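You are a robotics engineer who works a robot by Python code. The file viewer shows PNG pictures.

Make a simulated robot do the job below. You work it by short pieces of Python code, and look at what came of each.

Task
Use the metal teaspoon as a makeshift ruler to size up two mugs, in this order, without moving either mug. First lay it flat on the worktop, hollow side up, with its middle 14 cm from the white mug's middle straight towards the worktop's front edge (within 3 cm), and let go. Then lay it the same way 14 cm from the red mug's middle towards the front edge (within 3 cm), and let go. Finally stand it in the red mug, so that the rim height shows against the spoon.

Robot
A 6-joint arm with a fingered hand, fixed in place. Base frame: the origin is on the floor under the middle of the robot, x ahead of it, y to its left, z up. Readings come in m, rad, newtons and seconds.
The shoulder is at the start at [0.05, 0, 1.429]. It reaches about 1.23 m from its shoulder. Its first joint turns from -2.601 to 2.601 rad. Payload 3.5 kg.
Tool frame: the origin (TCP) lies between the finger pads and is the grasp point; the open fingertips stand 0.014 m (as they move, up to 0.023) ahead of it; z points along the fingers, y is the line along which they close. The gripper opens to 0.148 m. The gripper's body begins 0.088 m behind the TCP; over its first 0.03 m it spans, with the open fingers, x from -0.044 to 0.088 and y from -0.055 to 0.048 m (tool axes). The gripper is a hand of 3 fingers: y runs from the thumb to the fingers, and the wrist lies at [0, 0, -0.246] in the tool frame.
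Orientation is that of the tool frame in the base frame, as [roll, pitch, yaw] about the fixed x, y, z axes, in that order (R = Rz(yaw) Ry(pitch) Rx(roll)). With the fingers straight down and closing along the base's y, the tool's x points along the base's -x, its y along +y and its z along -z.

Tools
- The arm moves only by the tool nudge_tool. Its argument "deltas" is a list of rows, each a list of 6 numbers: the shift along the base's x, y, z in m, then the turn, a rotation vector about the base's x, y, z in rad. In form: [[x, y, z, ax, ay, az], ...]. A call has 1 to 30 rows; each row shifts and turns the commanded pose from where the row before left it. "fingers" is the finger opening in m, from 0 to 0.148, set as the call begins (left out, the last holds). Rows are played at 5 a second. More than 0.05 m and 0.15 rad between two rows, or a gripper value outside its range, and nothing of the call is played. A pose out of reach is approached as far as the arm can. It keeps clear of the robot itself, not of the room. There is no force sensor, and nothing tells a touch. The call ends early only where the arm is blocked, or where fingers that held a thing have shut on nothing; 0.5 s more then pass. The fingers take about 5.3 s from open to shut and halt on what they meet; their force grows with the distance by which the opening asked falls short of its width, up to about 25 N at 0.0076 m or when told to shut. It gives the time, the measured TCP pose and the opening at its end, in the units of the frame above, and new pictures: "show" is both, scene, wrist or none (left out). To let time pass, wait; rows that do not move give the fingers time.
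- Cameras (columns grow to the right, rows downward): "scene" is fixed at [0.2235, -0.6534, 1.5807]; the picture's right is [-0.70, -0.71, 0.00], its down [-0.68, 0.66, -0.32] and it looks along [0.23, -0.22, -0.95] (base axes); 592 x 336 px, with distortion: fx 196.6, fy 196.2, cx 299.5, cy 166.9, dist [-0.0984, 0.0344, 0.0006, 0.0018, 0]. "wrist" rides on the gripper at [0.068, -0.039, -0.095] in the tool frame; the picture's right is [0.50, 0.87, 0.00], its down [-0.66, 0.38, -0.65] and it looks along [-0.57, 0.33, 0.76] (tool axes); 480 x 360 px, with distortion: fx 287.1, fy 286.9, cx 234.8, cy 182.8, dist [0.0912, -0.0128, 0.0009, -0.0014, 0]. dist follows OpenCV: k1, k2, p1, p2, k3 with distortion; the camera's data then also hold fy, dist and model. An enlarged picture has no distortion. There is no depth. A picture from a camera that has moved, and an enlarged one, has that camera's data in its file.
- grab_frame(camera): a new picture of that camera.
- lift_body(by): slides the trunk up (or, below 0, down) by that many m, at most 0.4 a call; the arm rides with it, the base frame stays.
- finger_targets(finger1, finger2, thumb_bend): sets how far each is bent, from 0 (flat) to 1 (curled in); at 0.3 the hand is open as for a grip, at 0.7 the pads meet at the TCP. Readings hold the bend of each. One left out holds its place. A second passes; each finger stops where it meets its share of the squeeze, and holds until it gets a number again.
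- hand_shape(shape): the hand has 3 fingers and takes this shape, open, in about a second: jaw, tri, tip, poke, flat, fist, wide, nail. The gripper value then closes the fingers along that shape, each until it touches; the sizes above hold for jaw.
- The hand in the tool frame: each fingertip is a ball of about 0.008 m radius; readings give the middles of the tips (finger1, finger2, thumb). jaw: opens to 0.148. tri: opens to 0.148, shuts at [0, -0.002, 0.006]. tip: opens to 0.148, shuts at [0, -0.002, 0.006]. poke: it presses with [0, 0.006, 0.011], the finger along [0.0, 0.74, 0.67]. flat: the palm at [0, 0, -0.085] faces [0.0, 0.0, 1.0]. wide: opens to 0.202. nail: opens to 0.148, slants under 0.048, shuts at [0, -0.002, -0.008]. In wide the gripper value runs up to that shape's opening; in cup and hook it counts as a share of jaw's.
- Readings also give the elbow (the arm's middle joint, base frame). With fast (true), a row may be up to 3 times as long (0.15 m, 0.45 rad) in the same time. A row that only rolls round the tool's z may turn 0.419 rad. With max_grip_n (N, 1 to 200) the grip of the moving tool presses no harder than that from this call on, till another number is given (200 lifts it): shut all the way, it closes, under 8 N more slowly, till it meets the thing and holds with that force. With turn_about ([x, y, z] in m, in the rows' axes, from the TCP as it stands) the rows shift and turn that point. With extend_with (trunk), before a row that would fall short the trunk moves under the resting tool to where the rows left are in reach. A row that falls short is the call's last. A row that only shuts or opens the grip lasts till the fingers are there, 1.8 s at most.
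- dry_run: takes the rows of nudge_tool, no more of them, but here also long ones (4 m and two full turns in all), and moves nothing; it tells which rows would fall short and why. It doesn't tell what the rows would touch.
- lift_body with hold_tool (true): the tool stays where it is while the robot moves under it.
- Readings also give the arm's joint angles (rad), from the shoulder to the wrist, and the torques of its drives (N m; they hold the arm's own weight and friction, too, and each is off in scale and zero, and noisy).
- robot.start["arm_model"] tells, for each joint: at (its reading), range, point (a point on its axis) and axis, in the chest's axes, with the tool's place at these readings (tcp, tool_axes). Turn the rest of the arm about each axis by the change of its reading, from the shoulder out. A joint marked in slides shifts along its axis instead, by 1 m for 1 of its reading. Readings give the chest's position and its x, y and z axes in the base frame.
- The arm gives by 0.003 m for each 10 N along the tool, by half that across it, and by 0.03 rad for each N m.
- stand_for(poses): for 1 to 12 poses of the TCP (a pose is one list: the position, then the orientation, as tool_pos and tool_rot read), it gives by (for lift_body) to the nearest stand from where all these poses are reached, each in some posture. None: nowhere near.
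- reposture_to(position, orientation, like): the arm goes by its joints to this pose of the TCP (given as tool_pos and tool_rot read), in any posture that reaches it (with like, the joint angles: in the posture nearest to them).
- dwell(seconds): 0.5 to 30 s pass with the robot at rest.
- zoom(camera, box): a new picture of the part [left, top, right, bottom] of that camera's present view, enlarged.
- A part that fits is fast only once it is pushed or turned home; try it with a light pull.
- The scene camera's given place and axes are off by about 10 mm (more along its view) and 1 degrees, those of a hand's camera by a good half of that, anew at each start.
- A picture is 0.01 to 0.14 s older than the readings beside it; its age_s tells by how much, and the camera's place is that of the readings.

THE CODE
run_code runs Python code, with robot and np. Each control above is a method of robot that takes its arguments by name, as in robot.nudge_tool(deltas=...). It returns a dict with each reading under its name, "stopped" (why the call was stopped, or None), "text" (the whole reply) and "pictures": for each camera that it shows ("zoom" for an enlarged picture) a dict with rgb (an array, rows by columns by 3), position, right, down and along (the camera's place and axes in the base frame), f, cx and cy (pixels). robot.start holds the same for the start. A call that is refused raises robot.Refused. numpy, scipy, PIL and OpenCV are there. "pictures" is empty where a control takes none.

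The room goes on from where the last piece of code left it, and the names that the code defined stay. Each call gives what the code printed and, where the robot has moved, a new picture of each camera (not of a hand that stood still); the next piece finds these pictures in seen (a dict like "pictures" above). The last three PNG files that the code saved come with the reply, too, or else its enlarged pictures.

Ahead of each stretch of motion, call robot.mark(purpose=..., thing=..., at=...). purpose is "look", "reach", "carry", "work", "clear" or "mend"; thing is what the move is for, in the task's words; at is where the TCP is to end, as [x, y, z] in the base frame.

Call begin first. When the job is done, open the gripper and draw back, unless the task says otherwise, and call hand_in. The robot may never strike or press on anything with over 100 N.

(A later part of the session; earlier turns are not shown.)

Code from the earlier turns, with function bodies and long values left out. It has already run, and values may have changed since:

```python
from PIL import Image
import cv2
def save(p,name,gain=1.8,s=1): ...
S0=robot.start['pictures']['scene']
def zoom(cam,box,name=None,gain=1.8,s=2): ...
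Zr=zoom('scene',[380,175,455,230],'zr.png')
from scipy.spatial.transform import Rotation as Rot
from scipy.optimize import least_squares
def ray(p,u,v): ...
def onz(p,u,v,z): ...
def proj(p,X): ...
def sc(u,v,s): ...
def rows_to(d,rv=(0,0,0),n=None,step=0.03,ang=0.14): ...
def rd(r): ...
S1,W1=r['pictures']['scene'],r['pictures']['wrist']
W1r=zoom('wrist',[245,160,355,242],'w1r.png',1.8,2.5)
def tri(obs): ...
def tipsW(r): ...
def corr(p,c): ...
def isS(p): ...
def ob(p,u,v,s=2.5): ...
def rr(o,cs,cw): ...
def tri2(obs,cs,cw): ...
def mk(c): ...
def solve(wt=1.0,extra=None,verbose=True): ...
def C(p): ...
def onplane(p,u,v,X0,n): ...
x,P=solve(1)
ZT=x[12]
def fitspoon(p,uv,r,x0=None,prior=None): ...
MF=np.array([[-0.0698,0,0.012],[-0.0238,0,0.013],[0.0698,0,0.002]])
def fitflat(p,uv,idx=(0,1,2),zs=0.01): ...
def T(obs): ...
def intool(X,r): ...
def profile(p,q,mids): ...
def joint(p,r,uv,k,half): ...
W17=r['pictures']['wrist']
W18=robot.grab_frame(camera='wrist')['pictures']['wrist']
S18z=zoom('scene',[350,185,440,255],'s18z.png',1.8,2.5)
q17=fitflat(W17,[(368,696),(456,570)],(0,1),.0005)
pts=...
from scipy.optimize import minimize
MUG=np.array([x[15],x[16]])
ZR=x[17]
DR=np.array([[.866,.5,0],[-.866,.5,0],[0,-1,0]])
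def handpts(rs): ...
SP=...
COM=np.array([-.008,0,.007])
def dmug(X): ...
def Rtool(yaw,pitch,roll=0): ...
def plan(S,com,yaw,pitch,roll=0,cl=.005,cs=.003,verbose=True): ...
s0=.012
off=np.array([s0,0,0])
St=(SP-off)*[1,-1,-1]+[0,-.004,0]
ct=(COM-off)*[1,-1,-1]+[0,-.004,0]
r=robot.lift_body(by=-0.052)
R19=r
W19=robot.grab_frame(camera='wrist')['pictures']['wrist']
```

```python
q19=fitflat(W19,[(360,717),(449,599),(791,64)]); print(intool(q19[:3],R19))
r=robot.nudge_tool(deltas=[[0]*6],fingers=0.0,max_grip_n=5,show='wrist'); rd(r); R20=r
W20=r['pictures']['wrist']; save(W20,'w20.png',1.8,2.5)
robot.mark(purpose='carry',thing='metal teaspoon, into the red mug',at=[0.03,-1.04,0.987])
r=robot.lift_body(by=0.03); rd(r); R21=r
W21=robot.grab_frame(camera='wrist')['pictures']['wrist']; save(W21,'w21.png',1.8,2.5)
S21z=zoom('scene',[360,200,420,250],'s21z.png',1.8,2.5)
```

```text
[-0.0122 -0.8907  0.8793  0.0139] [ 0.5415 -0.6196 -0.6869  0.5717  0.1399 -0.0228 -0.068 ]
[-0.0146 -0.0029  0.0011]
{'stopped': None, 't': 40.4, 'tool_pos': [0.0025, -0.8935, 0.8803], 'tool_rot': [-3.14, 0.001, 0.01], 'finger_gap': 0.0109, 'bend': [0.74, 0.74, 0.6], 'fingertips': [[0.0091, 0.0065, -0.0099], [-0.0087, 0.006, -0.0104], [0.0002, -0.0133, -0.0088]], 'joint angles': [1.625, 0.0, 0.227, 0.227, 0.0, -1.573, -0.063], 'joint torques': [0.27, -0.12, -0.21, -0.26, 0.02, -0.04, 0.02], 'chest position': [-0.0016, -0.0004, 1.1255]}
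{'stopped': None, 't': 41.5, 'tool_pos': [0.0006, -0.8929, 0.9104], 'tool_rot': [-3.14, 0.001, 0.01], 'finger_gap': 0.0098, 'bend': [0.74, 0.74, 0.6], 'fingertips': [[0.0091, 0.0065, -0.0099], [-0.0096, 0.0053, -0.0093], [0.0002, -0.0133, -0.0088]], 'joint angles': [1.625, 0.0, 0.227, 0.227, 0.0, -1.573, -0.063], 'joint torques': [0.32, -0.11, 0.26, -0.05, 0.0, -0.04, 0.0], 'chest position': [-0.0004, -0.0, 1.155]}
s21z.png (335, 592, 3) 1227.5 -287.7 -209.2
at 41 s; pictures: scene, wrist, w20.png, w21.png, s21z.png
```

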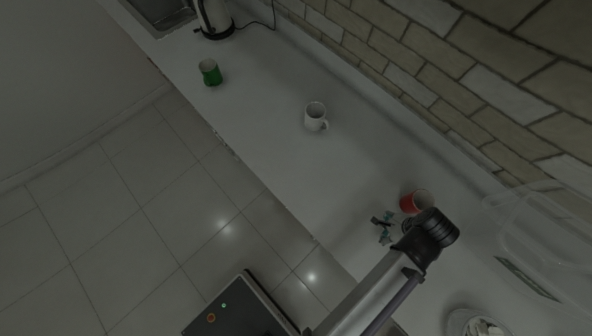

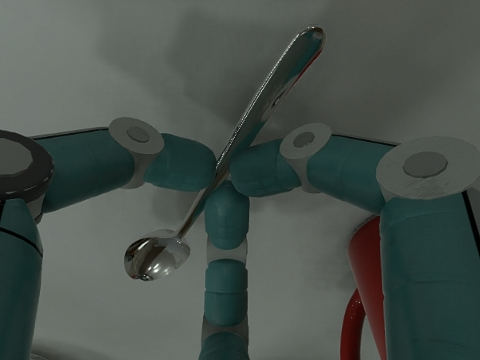

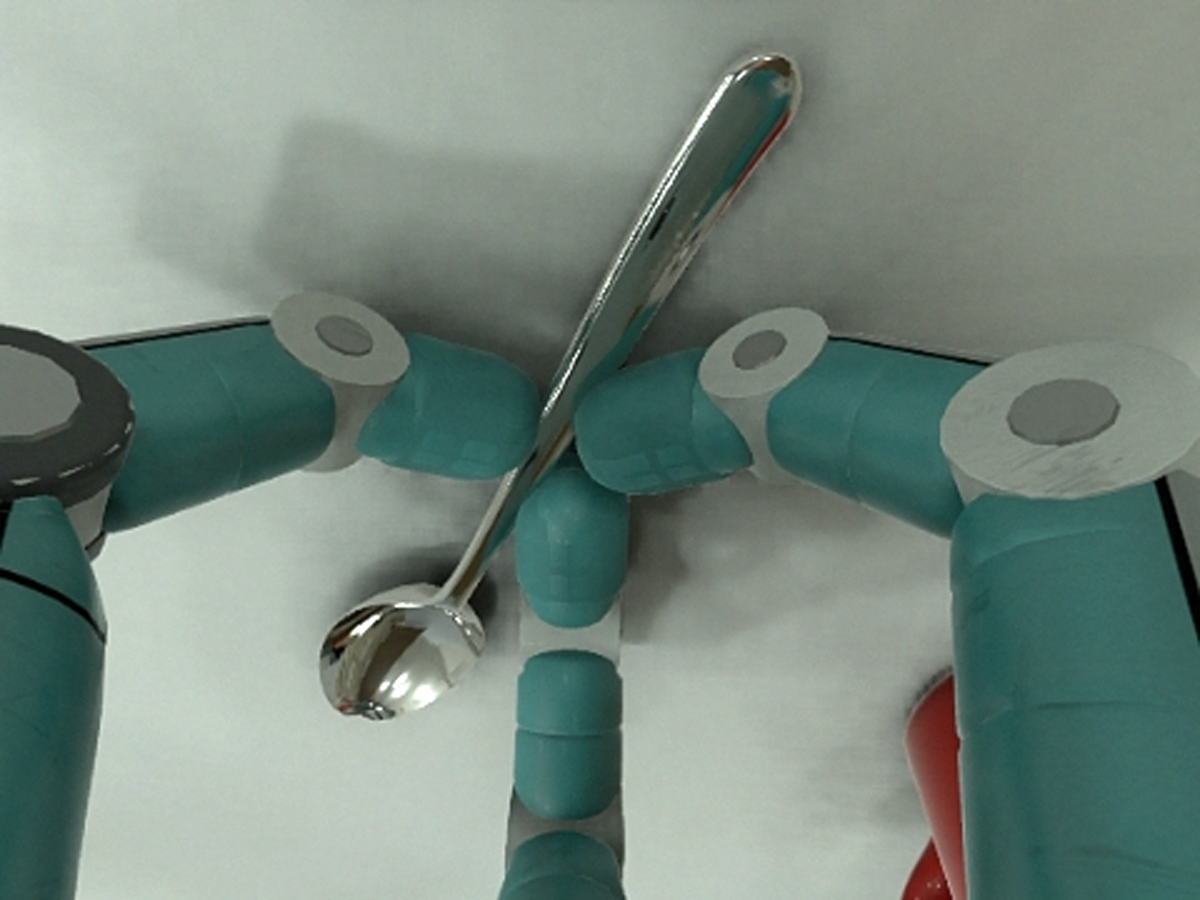

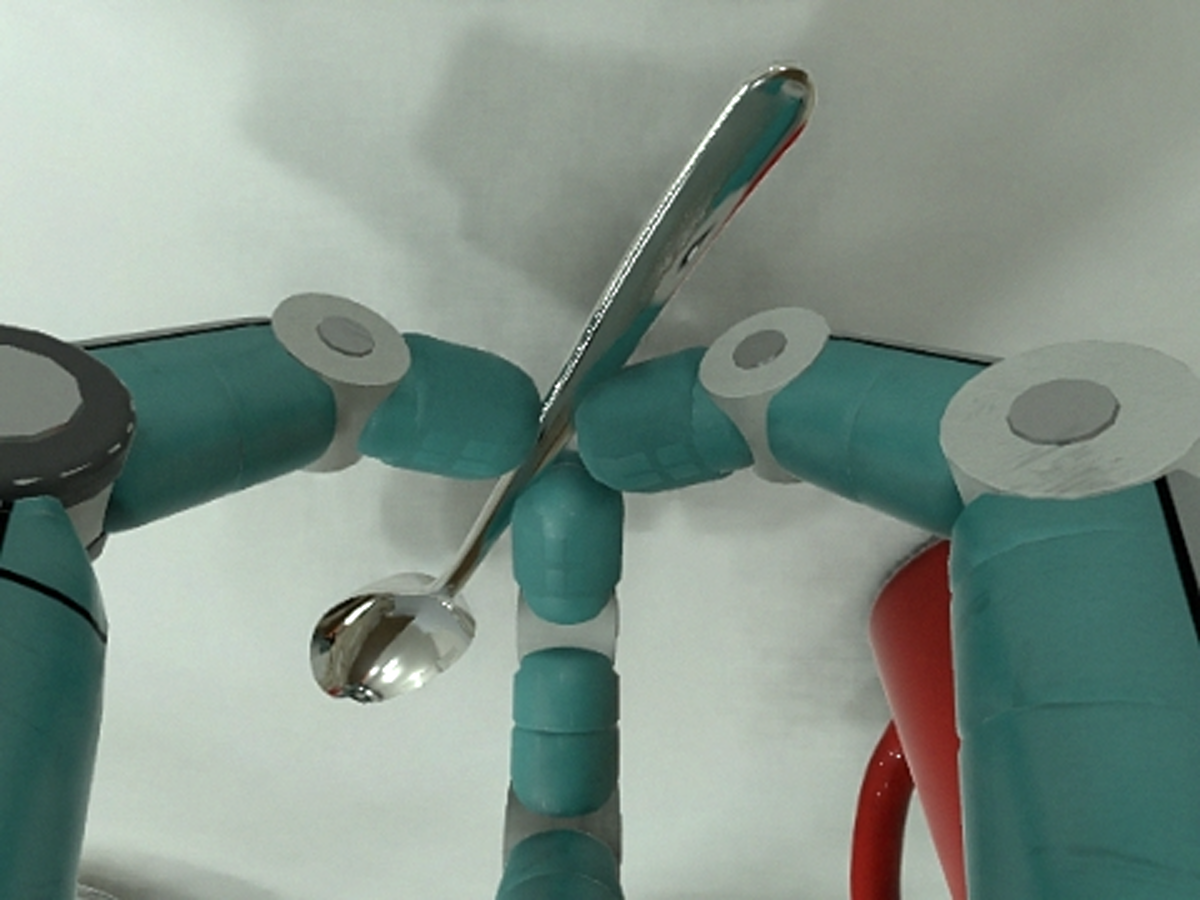

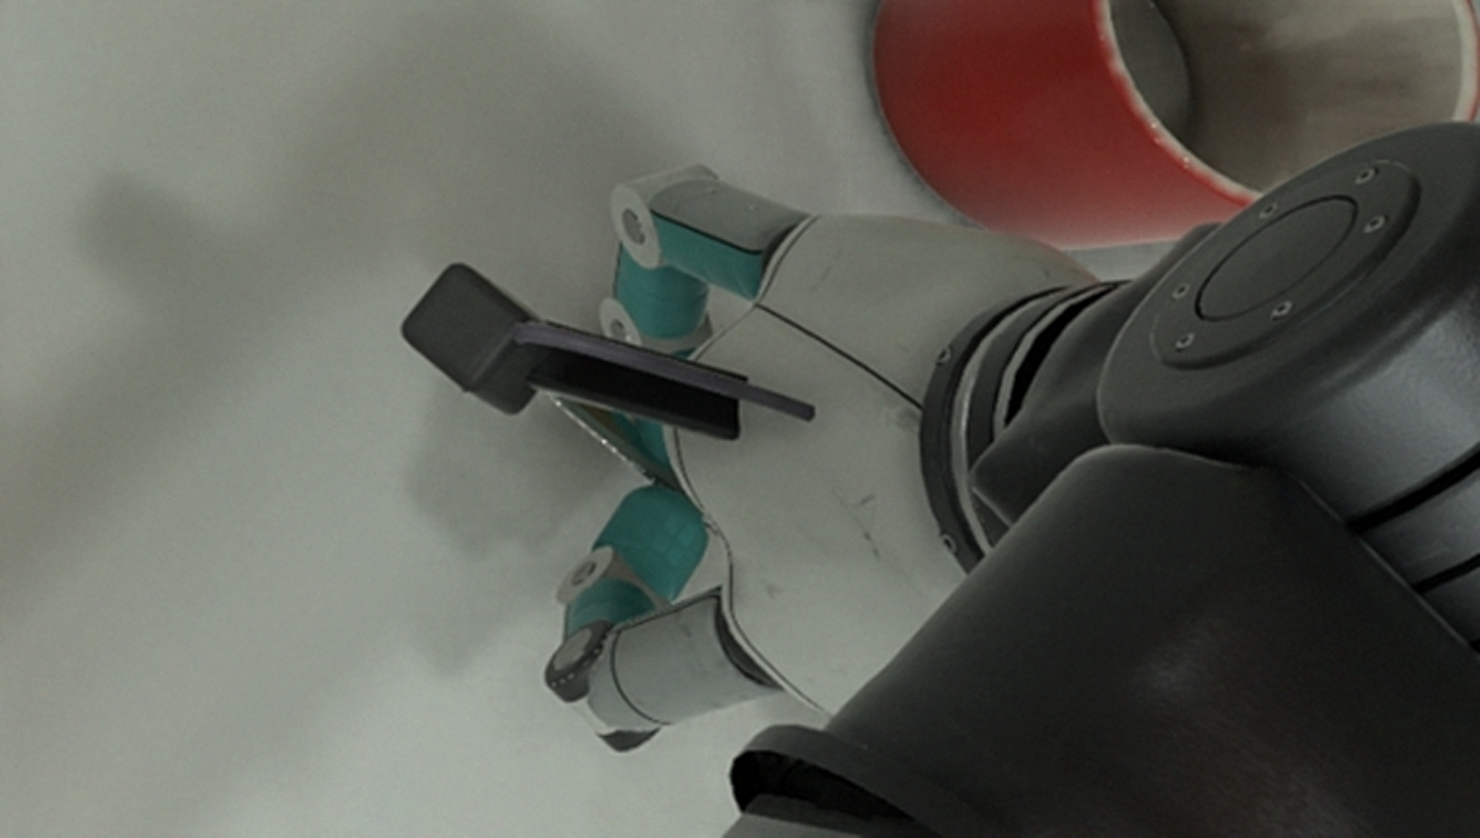

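```python
G0=np.array([.0146,0,.0082])
def inhand(p,r,uv,idx=(0,1,2),roll0=.12):
    pc=C(p); uv=np.array([sc(u,v,2.5) for u,v in uv]); Rw=Rot.from_euler('xyz',r['tool_rot'])
    def tf(q,X): return (Rot.from_rotvec(q[3:]).apply(X-G0)+q[:3])*[1,-1,-1]
    def f(q): return np.r_[(proj(pc,Rw.apply(tf(q,MF[list(idx)]))+r['tool_pos'])-uv).ravel(),(q[:3]-[0,.0035,.0075])/[.002,.001,.001],(q[3]-roll0)/.1]
    s=least_squares(f,[0,.0035,.0075,0,0,0],x_scale=.01); print(s.x,s.fun)
    return tf(s.x,SP),tf(s.x,COM)
inhand(W20,R20,[(360,717),(449,601),(786,58)],roll0=0)
St,ct=inhand(W21,R21,[(347,700),(441,593),(802,72)]); print(St[[0,7,-1]])
for pitch in (-30,-35,-40,-45):
    for roll in (-35,-25,-15,0):
        plan(St,ct,np.radians(-20),np.radians(pitch),np.radians(roll),cl=.004,cs=.002)
```

```text
[0.0001 0.0033 0.0072 0.0547 0.004  0.0054] [ 0.4214  0.1142 -0.6372 -0.0005  0.1272 -0.0142  0.0699 -0.1899 -0.3063  0.5467]
[ 0.0023  0.0045  0.0074  0.1468 -0.0259 -0.0403] [ 0.2047  0.2835  0.0163 -0.3142  0.0385  0.2614  1.1679  0.9757 -0.106   0.2685]
[[-0.0821 -0.0075 -0.0092]
 [-0.0364 -0.0054 -0.0113]
 [ 0.0579 -0.003  -0.0025]]
pitch -30 roll -35 tcp [ 0.0376 -1.0451  0.9836] tip over floor 0.057 com fall 0.036 com off [0.034 0.001]
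pitch -30 roll -25 tcp [ 0.032  -1.0459  0.9831] tip over floor 0.059 com fall 0.036 com off [0.0277 0.0002]
pitch -30 roll -15 tcp [ 0.0298 -1.0492  0.983 ] tip over floor 0.060 com fall 0.037 com off [ 0.0247 -0.0035]
pitch -30 roll 0 tcp [ 0.032  -1.0469  0.9852] tip over floor 0.064 com fall 0.041 com off [ 0.0257 -0.0021]
pitch -35 roll -35 tcp [ 0.0318 -1.0415  0.9839] tip over floor 0.051 com fall 0.034 com off [0.029  0.0044]
pitch -35 roll -25 tcp [ 0.0314 -1.0424  0.9835] tip over floor 0.053 com fall 0.035 com off [0.0278 0.0034]
pitch -35 roll -15 tcp [ 0.0301 -1.0441  0.9831] tip over floor 0.054 com fall 0.036 com off [0.0256 0.0013]
pitch -35 roll 0 tcp [ 0.0326 -1.0422  0.985 ] tip over floor 0.057 com fall 0.039 com off [0.0268 0.0024]
pitch -40 roll -35 tcp [ 0.031  -1.0397  0.9844] tip over floor 0.046 com fall 0.034 com off [0.0291 0.0058]
pitch -40 roll -25 tcp [ 0.0309 -1.0416  0.984 ] tip over floor 0.047 com fall 0.034 com off [0.0281 0.0039]
pitch -40 roll -15 tcp [ 0.0332 -1.0405  0.9849] tip over floor 0.049 com fall 0.036 com off [0.0294 0.0047]
pitch -40 roll 0 tcp [ 0.0367 -1.0393  0.9891] tip over floor 0.055 com fall 0.041 com off [0.0315 0.005 ]
pitch -45 roll -35 tcp [ 0.0345 -1.0497  0.9878] tip over floor 0.044 com fall 0.036 com off [ 0.0337 -0.0045]
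pitch -45 roll -25 tcp [ 0.0362 -1.0439  0.9881] tip over floor 0.046 com fall 0.037 com off [0.0343 0.0013]
pitch -45 roll -15 tcp [ 0.0372 -1.0411  0.9893] tip over floor 0.048 com fall 0.039 com off [0.0343 0.0038]
pitch -45 roll 0 tcp [ 0.0408 -1.0396  0.993 ] tip over floor 0.053 com fall 0.044 com off [0.0364 0.0045]
at 41 s; pictures: none, as the robot has not moved
```

```python
def plan2(S,com,yaw,cmax,cl=.004,cs=.002,rollmin=-35):
    H1,r1=handpts([.01,.01,.0135]);H2,r2=handpts([.018]*3);H=np.r_[H1,H2];rh=np.r_[r1,r2]
    def con(v):
        p=v[:3]/100;R_=Rtool(yaw,v[3]/10,v[4]/10)
        d,sg=dmug(R_.apply(S)+p)
        return np.r_[dmug(R_.apply(H)+p)[0]-rh-cl,d-.0015-cs,-sg[:8]-.002-cs,cmax-np.linalg.norm((R_.apply(com)+p)[:2]-MUG),v[4]/10-np.radians(rollmin)]*100
    ob_=lambda v:v[2]+100*Rtool(yaw,v[3]/10,v[4]/10).apply(com)[2]
    best=None
    for k in range(15):
        v0=np.r_[(MUG+[.03,-.01]+np.random.uniform(-.01,.01,2))*100,100.5,np.random.uniform(-10,-6),np.random.uniform(-5,0)]
        s=minimize(ob_,v0,constraints=dict(type='ineq',fun=con),method='SLSQP')
        if s.success and con(s.x).min()>-.01 and (best is None or s.fun<best.fun): best=s
    v=best.x;p=v[:3]/100;R_=Rtool(yaw,v[3]/10,v[4]/10)
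    print(cmax,'pitch,roll',np.degrees(v[3:]/10),'tcp',p,'tip',(R_.apply(S[0])+p)-np.r_[MUG,.888],'com fall %.3f'%(best.fun/100-.939),(R_.apply(com)+p)[:2]-MUG,'wrist',p+R_.apply([0,0,-.246]))
    return p,R_
for cm in (.012,.016,.02,.024):
    for rm in (-35,-20): plan2(St,ct,np.radians(-20),cm,rollmin=rm)
# height of the clear box: its far vertical edge in the first wrist view
for uv in [(835,860),(850,790)]:
    o,d=ray(C(W1),*sc(*uv,2.5)); print([ (o+d*(xx-o[0])/d[0]).round(3) for xx in(-.2,-.22)])
```

```text
0.012 pitch,roll [-47.4297 -35.    ] tcp [ 0.0114 -1.0495  0.9963] tip [-0.0282  0.0136  0.0501] com fall 0.043 [ 0.0111 -0.0045] wrist [-0.0798 -0.8661  1.1326]
0.012 pitch,roll [-48.0893 -20.    ] tcp [ 0.013  -1.0491  0.9985] tip [-0.0285  0.0133  0.0535] com fall 0.047 [ 0.0112 -0.0043] wrist [-0.1199 -0.9112  1.1529]
0.016 pitch,roll [-42.6694 -27.8595] tcp [ 0.0174 -1.0498  0.9905] tip [-0.0277  0.0148  0.0503] com fall 0.040 [ 0.0154 -0.0044] wrist [-0.0818 -0.8913  1.1504]
0.016 pitch,roll [-42.8991 -20.    ] tcp [ 0.0181 -1.0498  0.9921] tip [-0.0279  0.0144  0.0527] com fall 0.042 [ 0.0153 -0.0045] wrist [-0.101  -0.9169  1.1614]
0.02 pitch,roll [-38.7793 -17.9204] tcp [ 0.0235 -1.0478  0.9861] tip [-0.0261  0.0174  0.0518] com fall 0.037 [ 0.0199 -0.0024] wrist [-0.0883 -0.9265  1.1686]
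0.02 pitch,roll [-38.7796 -17.921 ] tcp [ 0.0235 -1.0478  0.9861] tip [-0.0261  0.0174  0.0518] com fall 0.037 [ 0.0199 -0.0024] wrist [-0.0883 -0.9265  1.1686]
0.024 pitch,roll [-37.2759 -13.3464] tcp [ 0.0283 -1.044   0.9837] tip [-0.0231  0.0213  0.0517] com fall 0.036 [0.024  0.0013] wrist [-0.0885 -0.941   1.1741]
0.024 pitch,roll [-37.2784 -13.3522] tcp [ 0.0283 -1.044   0.9837] tip [-0.0231  0.0213  0.0517] com fall 0.036 [0.024  0.0013] wrist [-0.0885 -0.941   1.1741]
[array([-0.2  , -1.24 ,  1.053]), array([-0.22 , -1.262,  1.043])]
[array([-0.2  , -1.278,  0.992]), array([-0.22 , -1.301,  0.979])]
at 41 s; pictures: none, as the robot has not moved
```

```python
Rf=Rtool(*np.radians([-20,-40,-18])); Pf=np.array([0.0225,-1.048,0.988]); L=np.array([0,0,.2457])
Wf=Pf-Rf.apply(L); print('wrist final',Wf)
Hc,rc=handpts([.01,.01,.0135])
def clear(p,R_,S=None,H=Hc,rh=rc):
    S=St if S is None else S
    return round((dmug(R_.apply(H)+p)[0]-rh).min(),4),round((dmug(R_.apply(S)+p)[0]-.0015).min(),4)
def path(p0,R0,xyf,Rf,n):
    w0=p0-R0.apply(L); rv=(Rf*R0.inv()).as_rotvec()
    w=np.array([.33,.67]+[1.]*(n-4)+[.67,.33]); ts=np.cumsum(w)/w.sum()
    rows=[];poses=[];pp=p0;tp=0
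    for t in ts:
        R_=Rot.from_rotvec(rv*t)*R0
        p=np.r_[p0[:2]*(1-t)+np.array(xyf)*t,w0[2]+R_.apply(L)[2]]
        rows.append(list(np.r_[p-pp,rv*(t-tp)]));poses.append((p,R_));pp=p;tp=t
    return rows,poses
R0=Rtool(0.01,0,0); p0=np.array([0.0018,-0.8932,0.910+0.08])
rows,poses=path(p0,R0,Pf[:2],Rf,15)
for p,R_ in poses: print(p,clear(p,R_))
for z in np.linspace(poses[-1][0][2],Pf[2],8): print(round(z,3),clear(np.r_[Pf[:2],z],Rf))
print(robot.dry_run(deltas=rows)['text'])
```

```text
wrist final [-0.0927 -0.9253  1.167 ]
[ 0.0023 -0.8971  0.99  ] (np.float64(0.0759), np.float64(0.0968))
[ 0.0034 -0.9051  0.9904] (np.float64(0.0695), np.float64(0.0903))
[ 0.005  -0.917   0.9917] (np.float64(0.0604), np.float64(0.0807))
[ 0.0066 -0.9289  0.9938] (np.float64(0.0519), np.float64(0.0711))
[ 0.0082 -0.9408  0.9967] (np.float64(0.0446), np.float64(0.0618))
[ 0.0098 -0.9527  1.0004] (np.float64(0.0388), np.float64(0.0527))
[ 0.0114 -0.9646  1.005 ] (np.float64(0.0353), np.float64(0.0443))
[ 0.0129 -0.9766  1.0103] (np.float64(0.0346), np.float64(0.037))
[ 0.0145 -0.9885  1.0163] (np.float64(0.0372), np.float64(0.0303))
[ 0.0161 -1.0004  1.0231] (np.float64(0.0425), np.float64(0.0237))
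[ 0.0177 -1.0123  1.0305] (np.float64(0.0501), np.float64(0.0221))
[ 0.0193 -1.0242  1.0387] (np.float64(0.0582), np.float64(0.0215))
[ 0.0209 -1.0361  1.0474] (np.float64(0.0663), np.float64(0.0268))
[ 0.022  -1.0441  1.0536] (np.float64(0.0707), np.float64(0.0301))
[ 0.0225 -1.048   1.0567] (np.float64(0.0721), np.float64(0.0324))
1.057 (np.float64(0.0721), np.float64(0.0324))
1.047 (np.float64(0.0628), np.float64(0.0228))
1.037 (np.float64(0.0536), np.float64(0.0135))
1.027 (np.float64(0.0446), np.float64(0.0053))
1.017 (np.float64(0.0357), np.float64(0.003))
1.008 (np.float64(0.0259), np.float64(0.0027))
0.998 (np.float64(0.0162), np.float64(0.0025))
0.988 (np.float64(0.0064), np.float64(0.0023))
every row is in reach
fingertips at the last pose, as now bent (base frame): [[0.022, -1.05, 0.991], [0.009, -1.046, 0.979], [0.025, -1.033, 0.98]]
at 41 s; pictures: scene, wrist
```

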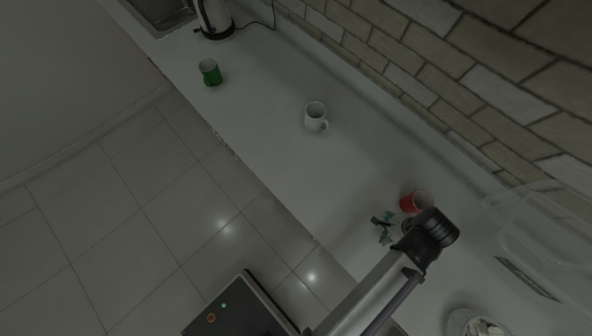

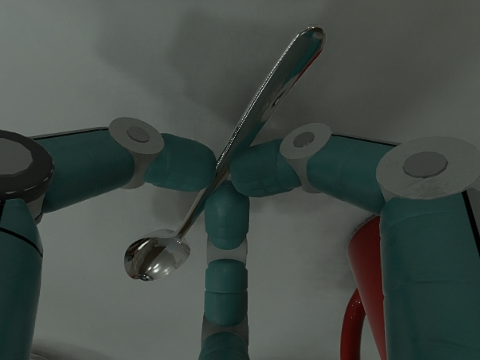

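```python
robot.mark(purpose='carry',thing='metal teaspoon, into the red mug',at=[float(a) for a in Pf])
r=robot.lift_body(by=0.08); rd(r)
if r['finger_gap']>0.007:
    r=robot.nudge_tool(deltas=rows,show='wrist'); rd(r); R22=r
    W22=r['pictures']['wrist']; save(W22,'w22.png',1.8,2.5)
    S22z=zoom('scene',[380,170,470,240],'s22z.png',1.8,2.5)
```

```text
{'stopped': None, 't': 43.0, 'tool_pos': [0.0014, -0.8929, 0.9894], 'tool_rot': [-3.14, 0.001, 0.01], 'finger_gap': 0.0098, 'bend': [0.74, 0.74, 0.6], 'fingertips': [[0.0091, 0.0065, -0.0099], [-0.0096, 0.0053, -0.0093], [0.0002, -0.0133, -0.0088]], 'joint angles': [1.625, 0.0, 0.227, 0.227, 0.0, -1.573, -0.063], 'joint torques': [0.09, -0.14, 0.03, -0.07, 0.02, -0.06, 0.03], 'chest position': [0.0003, 0.0011, 1.2358]}
{'stopped': None, 't': 46.4, 'tool_pos': [0.0223, -1.0502, 1.058], 'tool_rot': [2.82, -0.698, -0.346], 'finger_gap': 0.0097, 'bend': [0.73, 0.73, 0.6], 'fingertips': [[0.0101, 0.0061, -0.0089], [-0.0096, 0.0053, -0.0093], [0.0002, -0.0133, -0.0088]], 'joint angles': [1.723, 0.0, 0.248, 0.248, 0.637, -1.129, 0.164], 'joint torques': [0.67, -0.12, -0.2, -0.42, 0.51, 0.28, 0.0], 'chest position': [0.0002, 0.001, 1.2362]}
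s22z.png (335, 592, 3) 881.2 -293.0 -14.3
at 46 s; pictures: scene, wrist, w22.png, s22z.png
```

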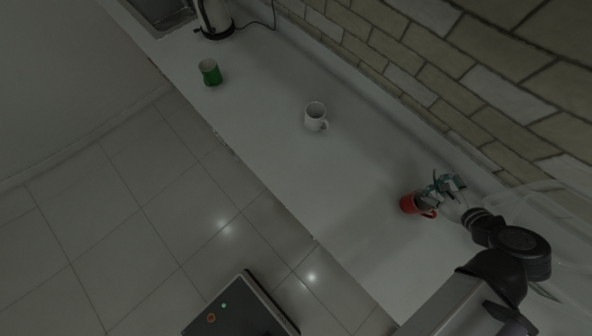

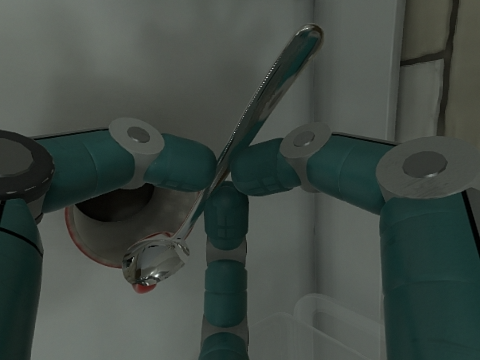

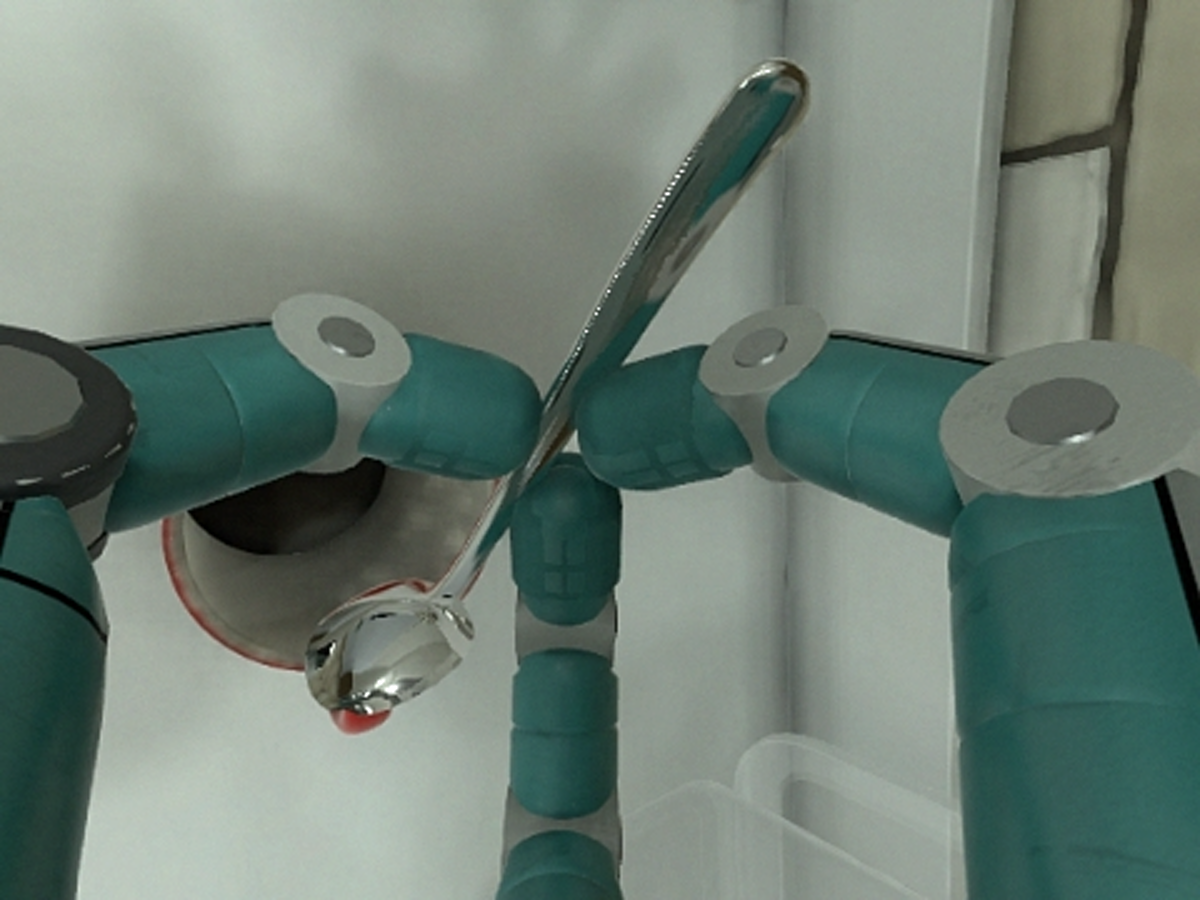

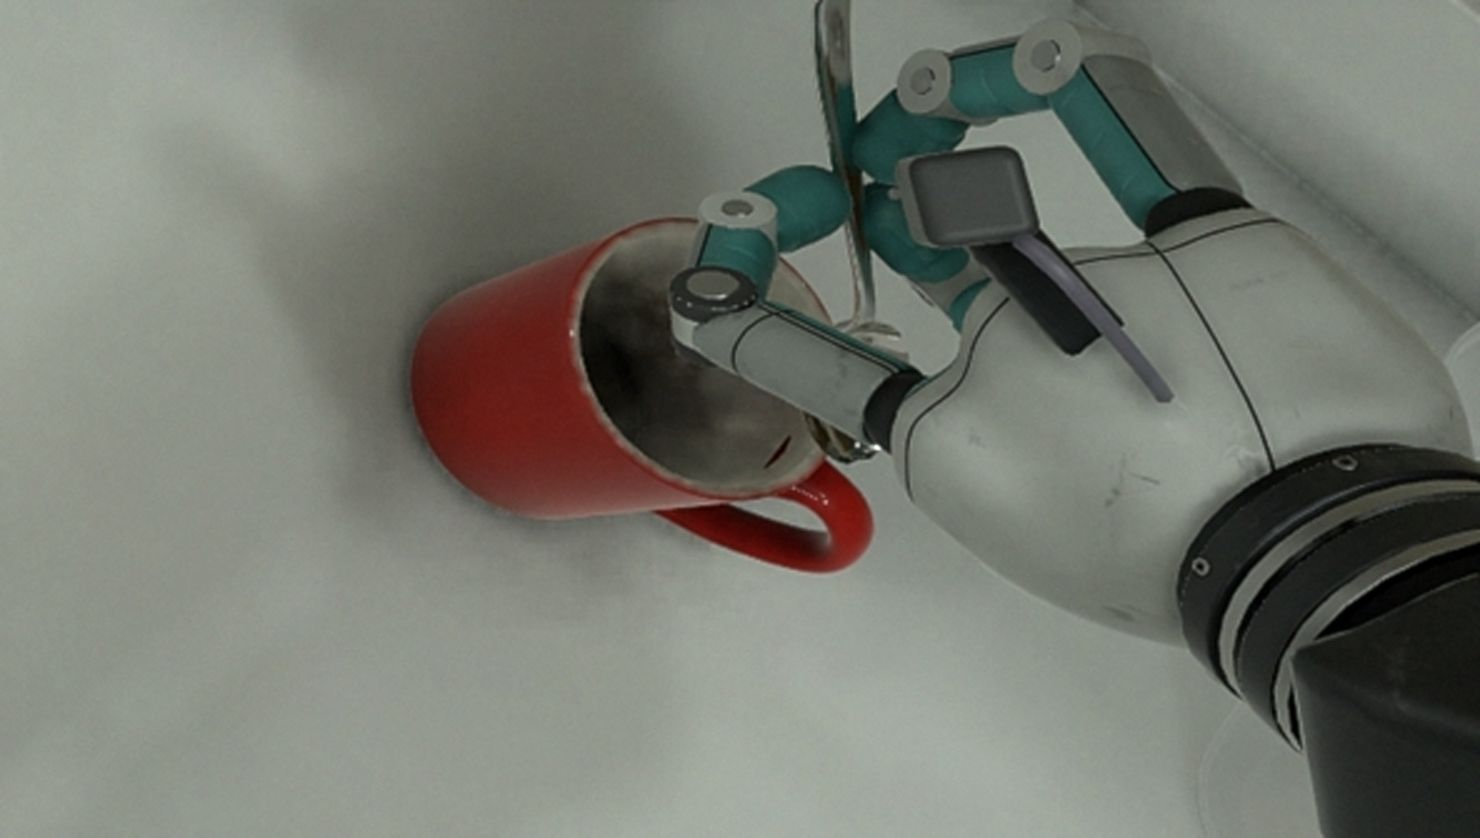

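```python
W22z=zoom('wrist',[50,165,230,300],None)
S22y=zoom('scene',[400,180,455,222],None)
St,ct=inhand(W22,R22,[(345,711),(439,598),(797,65)],roll0=.15)
def overlay(p,name,r,S,s=2.5,gain=2.2):
    im=cv2.resize(np.clip(p['rgb']*gain,0,255).astype(np.uint8),None,fx=s,fy=s,interpolation=cv2.INTER_CUBIC)
    a=np.linspace(0,2*np.pi,48);Rw=Rot.from_euler('xyz',r['tool_rot'])
    for X,c in ((np.c_[MUG[0]+.0397*np.cos(a),MUG[1]+.0397*np.sin(a),a*0+ZR],(0,255,0)),(Rw.apply(S)+r['tool_pos'],(255,255,0)),(tipsW(r),(255,0,255))):
        for u,v in (proj(C(p),X)+.5)*s-.5: cv2.circle(im,(int(u),int(v)),3,c,-1)
    Image.fromarray(im).save(name)
overlay(W22z,'o1.png',R22,St); overlay(S22y,'o2.png',R22,St)
Rw=Rot.from_euler('xyz',R22['tool_rot'])
for z in (1.03,1.015,1.0,.988,.985): print(z,clear(np.r_[R22['tool_pos'][:2],z],Rw))
```

```text
None (358, 480, 3) 772.1 486.0 47.7
None (335, 592, 3) 1469.2 -700.4 -100.2
[ 0.0009  0.0059  0.0081  0.1428  0.014  -0.0421] [-0.0765  0.5625  0.9076 -0.9888  0.0144  0.4841  0.4261  2.3825  0.6382 -0.0719]
1.03 (np.float64(0.0463), np.float64(0.0076))
1.015 (np.float64(0.0327), np.float64(0.0003))
1.0 (np.float64(0.0181), np.float64(-0.0001))
0.988 (np.float64(0.0062), np.float64(-0.0004))
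0.985 (np.float64(0.0032), np.float64(-0.0005))
at 46 s; pictures: o1.png, o2.png
```

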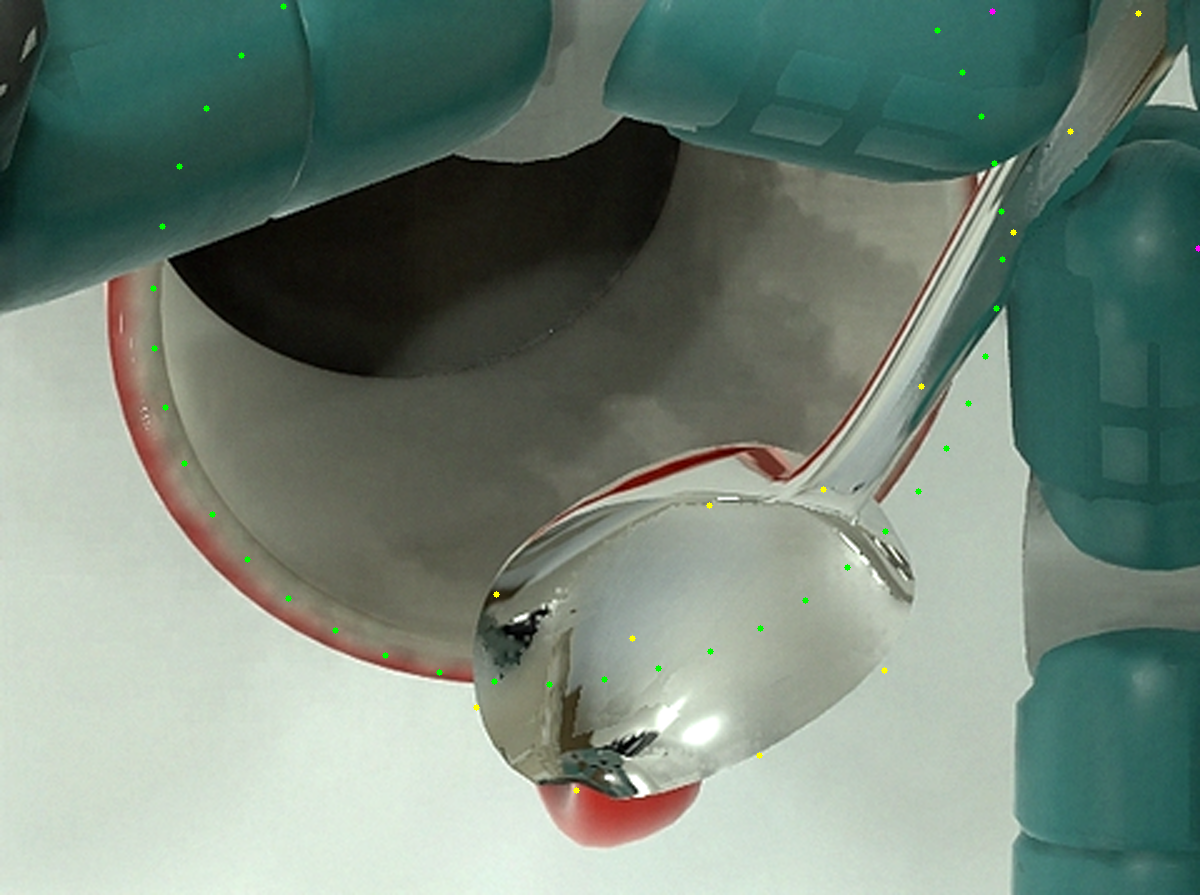

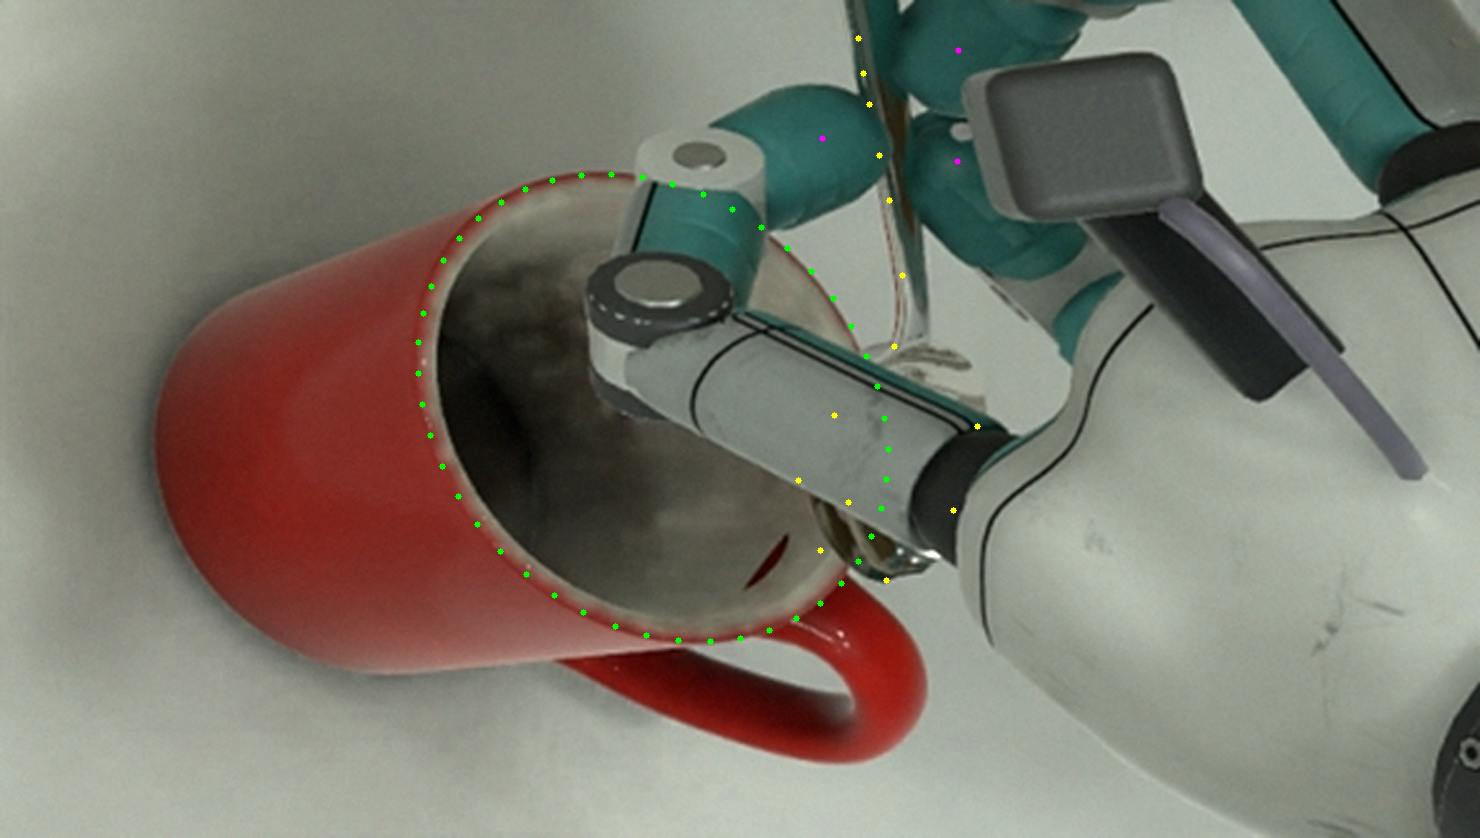

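```python
pts=np.array([onz(C(W22z),*sc(*uv,2.5),ZR-.001) for uv in [(107,290),(118,400),(160,505),(235,594),(330,651),(440,680),(885,498),(940,405)]])
s=least_squares(lambda c:np.hypot(*(pts[:,:2]-c[:2]).T)-c[2],[*MUG,.04]); print('mug (wrist)',s.x,s.fun)
MUG0=MUG.copy(); MUG=s.x[:2].copy()
pw,ps=C(W22),C(S22y); tp=np.array(R22['tool_pos'])
def tf(q,X): return (Rot.from_rotvec(q[3:6]).apply(X-G0)+q[:3])*[1,-1,-1]
uvw=np.array([sc(u,v,2.5) for u,v in[(345,711),(439,598),(797,65)]]); uvs=np.array([sc(u,v,2.5) for u,v in[(908,574),(911,350)]])
def f(q):
    Xw=Rw.apply(tf(q,MF))+tp
    g=proj(ps,Rw.apply(tf(q,G0))+tp)[0]+q[6:8]
    return np.r_[(proj(pw,Xw)-uvw).ravel()/1.5,(proj(ps,Xw[:2])+q[6:8]-uvs).ravel()/3,(g[0]-sc(884,125,2.5)[0])/2,(q[:3]-[0,.0035,.0075])/[.002,.001,.001],(q[3]-.15)/.1,q[6:8]/4]
s=least_squares(f,[0,.0035,.0075,0,0,0,0,0],x_scale=[.01]*6+[1,1]); print(s.x,s.fun)
St,ct=tf(s.x,SP),tf(s.x,COM)
print('tip',Rw.apply(St[0])+tp-np.r_[MUG,ZR],'com',Rw.apply(ct)+tp-np.r_[MUG,ZR])
Ho,ro=handpts([.018]*3)
for dx in (0,.002,.004,.006):
  for dy in (0,.003,.006):
    xy=tp[:2]+[dx,dy]
    print(dx,dy,clear(np.r_[xy,1.01],Rw)[1],[float(a) for a in clear(np.r_[xy,.987],Rw)],clear(np.r_[xy,.987],Rw,H=Ho,rh=ro)[0],np.linalg.norm(Rw.apply(ct)[:2]+xy-MUG).round(4))
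```

```text
mug (wrist) [-0.0101 -1.0296  0.0401] [-0.0001 -0.0001  0.0001  0.0002  0.     -0.0002  0.      0.    ]
[ 0.0008  0.0056  0.0078  0.136   0.0202 -0.0407  4.7262 -0.1401] [ 0.4378  0.7649  1.128  -0.5742  0.0282  0.4875 -0.7961  0.7867 -0.3669 -0.7604  0.1845  0.3994  2.0594  0.3221 -0.1395  1.1815 -0.035 ]
tip [-0.0298  0.0147  0.0366] com [ 0.0167 -0.0059  0.072 ]
0 0 0.0008 [0.005, 0.0002] 0.0023 0.0177
0 0.003 -0.0006 [0.0051, -0.0012] 0.0028 0.017
0 0.006 -0.0023 [0.0052, -0.0029] 0.003 0.0167
0.002 0 0.0026 [0.0053, 0.002] 0.0031 0.0196
0.002 0.003 0.0011 [0.0053, 0.0005] 0.0034 0.019
0.002 0.006 -0.0007 [0.0054, -0.0012] 0.0037 0.0187
0.004 0 0.0043 [0.0056, 0.0037] 0.0038 0.0216
0.004 0.003 0.0027 [0.0056, 0.0021] 0.0042 0.0209
0.004 0.006 0.0009 [0.0057, 0.0004] 0.0043 0.0207
0.006 0 0.006 [0.0059, 0.0055] 0.0045 0.0235
0.006 0.003 0.0043 [0.006, 0.0038] 0.0048 0.0229
0.006 0.006 0.0025 [0.006, 0.0019] 0.005 0.0227
at 46 s; pictures: none, as the robot has not moved
```

```python
r=robot.nudge_tool(deltas=[[0.004,0,0,0,0,0]]); rd(r)
r=robot.lift_body(by=-0.069); rd(r); R23=r
W23=robot.grab_frame(camera='wrist')['pictures']['wrist']; overlay(W23,'w23.png',R23,St)
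S23=zoom('scene',[392,175,450,222],None); save(S23,'s23.png',2.2,2.5)
```

```text
{'stopped': None, 't': 47.0, 'tool_pos': [0.0267, -1.0482, 1.0564], 'tool_rot': [2.82, -0.698, -0.346], 'finger_gap': 0.0094, 'bend': [0.73, 0.73, 0.61], 'fingertips': [[0.0103, 0.0038, -0.0091], [-0.0093, 0.0044, -0.0097], [0.0001, -0.0109, -0.01]], 'joint angles': [1.719, 0.0, 0.248, 0.248, 0.635, -1.127, 0.166], 'joint torques': [0.44, -0.12, 0.4, 0.15, 0.47, 0.33, 0.03], 'chest position': [0.0002, 0.0011, 1.2361]}
{'stopped': None, 't': 48.3, 'tool_pos': [0.0261, -1.0485, 0.987], 'tool_rot': [2.818, -0.702, -0.345], 'finger_gap': 0.0054, 'bend': [0.74, 0.75, 0.62], 'fingertips': [[0.0079, 0.005, -0.0101], [-0.0062, 0.0026, -0.0106], [0.0003, -0.0102, -0.0091]], 'joint angles': [1.719, 0.0, 0.248, 0.248, 0.637, -1.127, 0.166], 'joint torques': [-0.02, -0.14, 0.53, 0.19, 0.39, 0.28, 0.06], 'chest position': [0.0008, 0.0001, 1.1663]}
None (335, 592, 3) 1321.0 -552.4 -55.8
at 48 s; pictures: scene, wrist, w23.png, s23.png
```

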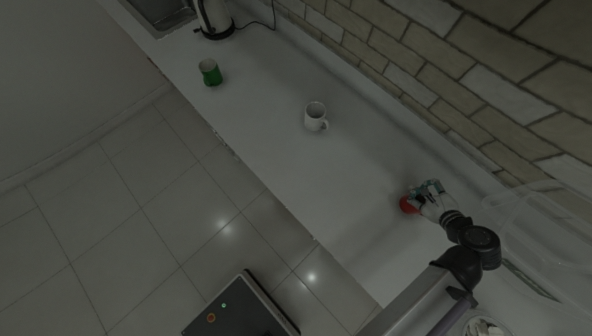

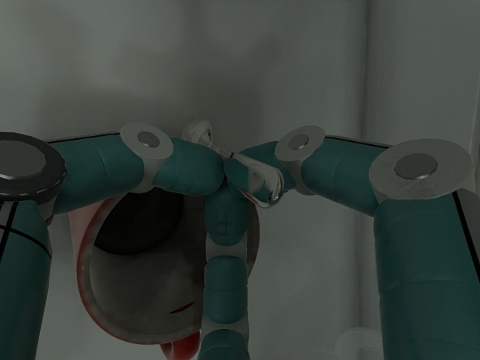

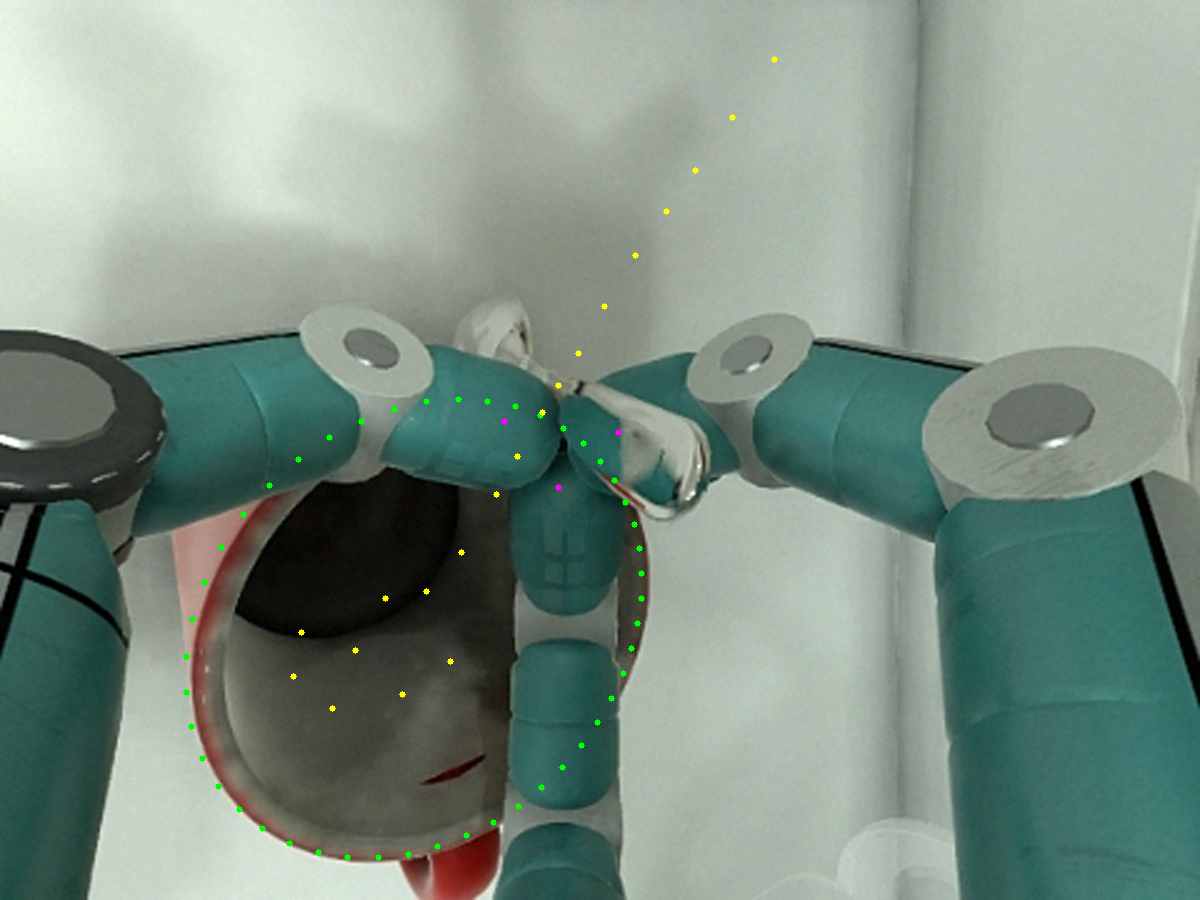

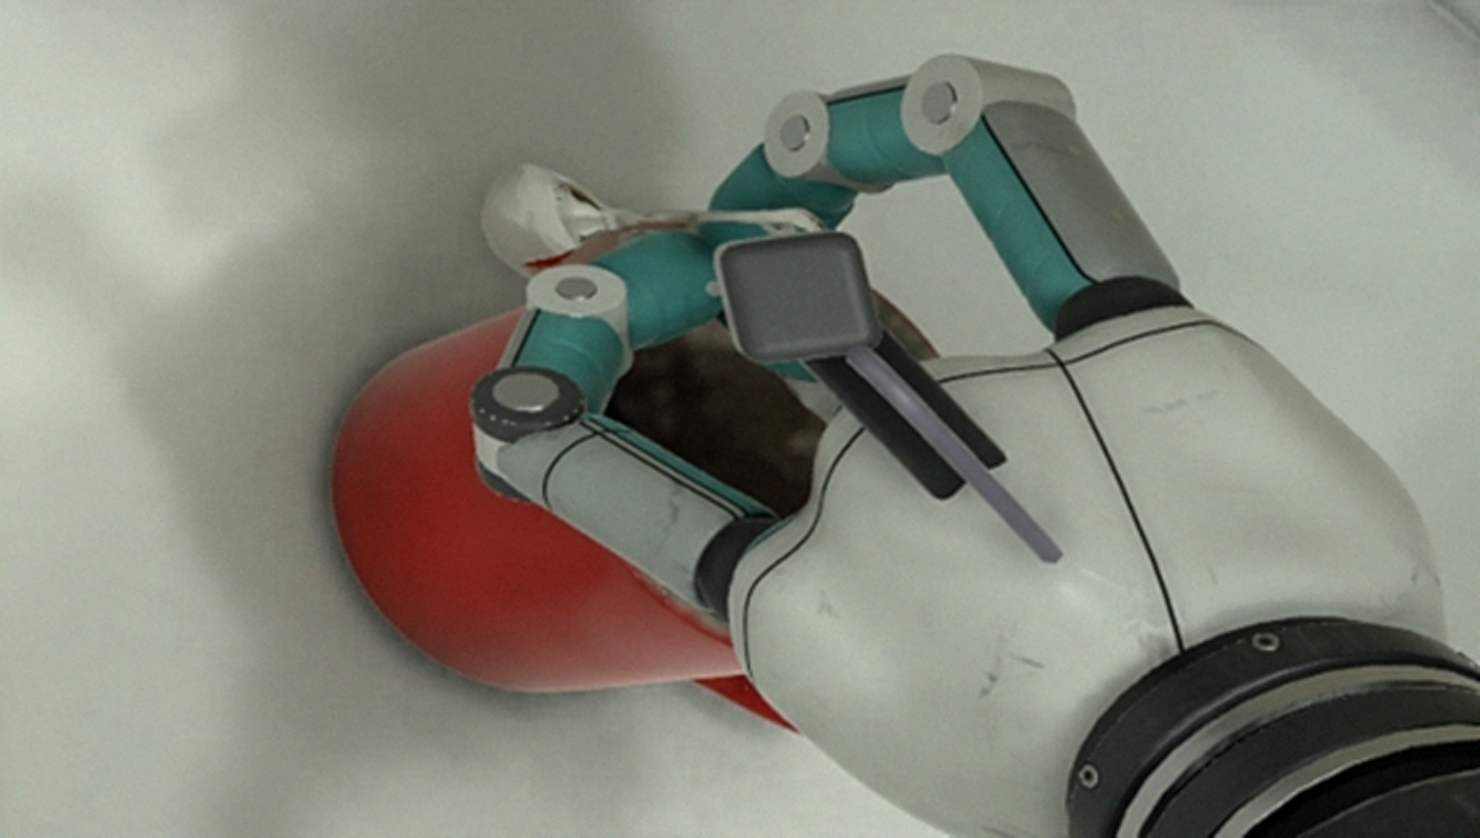

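```python
W24=zoom('wrist',[160,105,310,217],'w24.png',1.9)
S24=zoom('scene',[400,178,435,202],'s24.png',2.2,2.5)
save(W24,'w24.png',1.9,2.5)
```

```text
w24.png (358, 480, 3) 921.8 239.0 248.5
s24.png (335, 592, 3) 2609.6 -1322.8 -151.0
at 48 s; pictures: s24.png, w24.png
```

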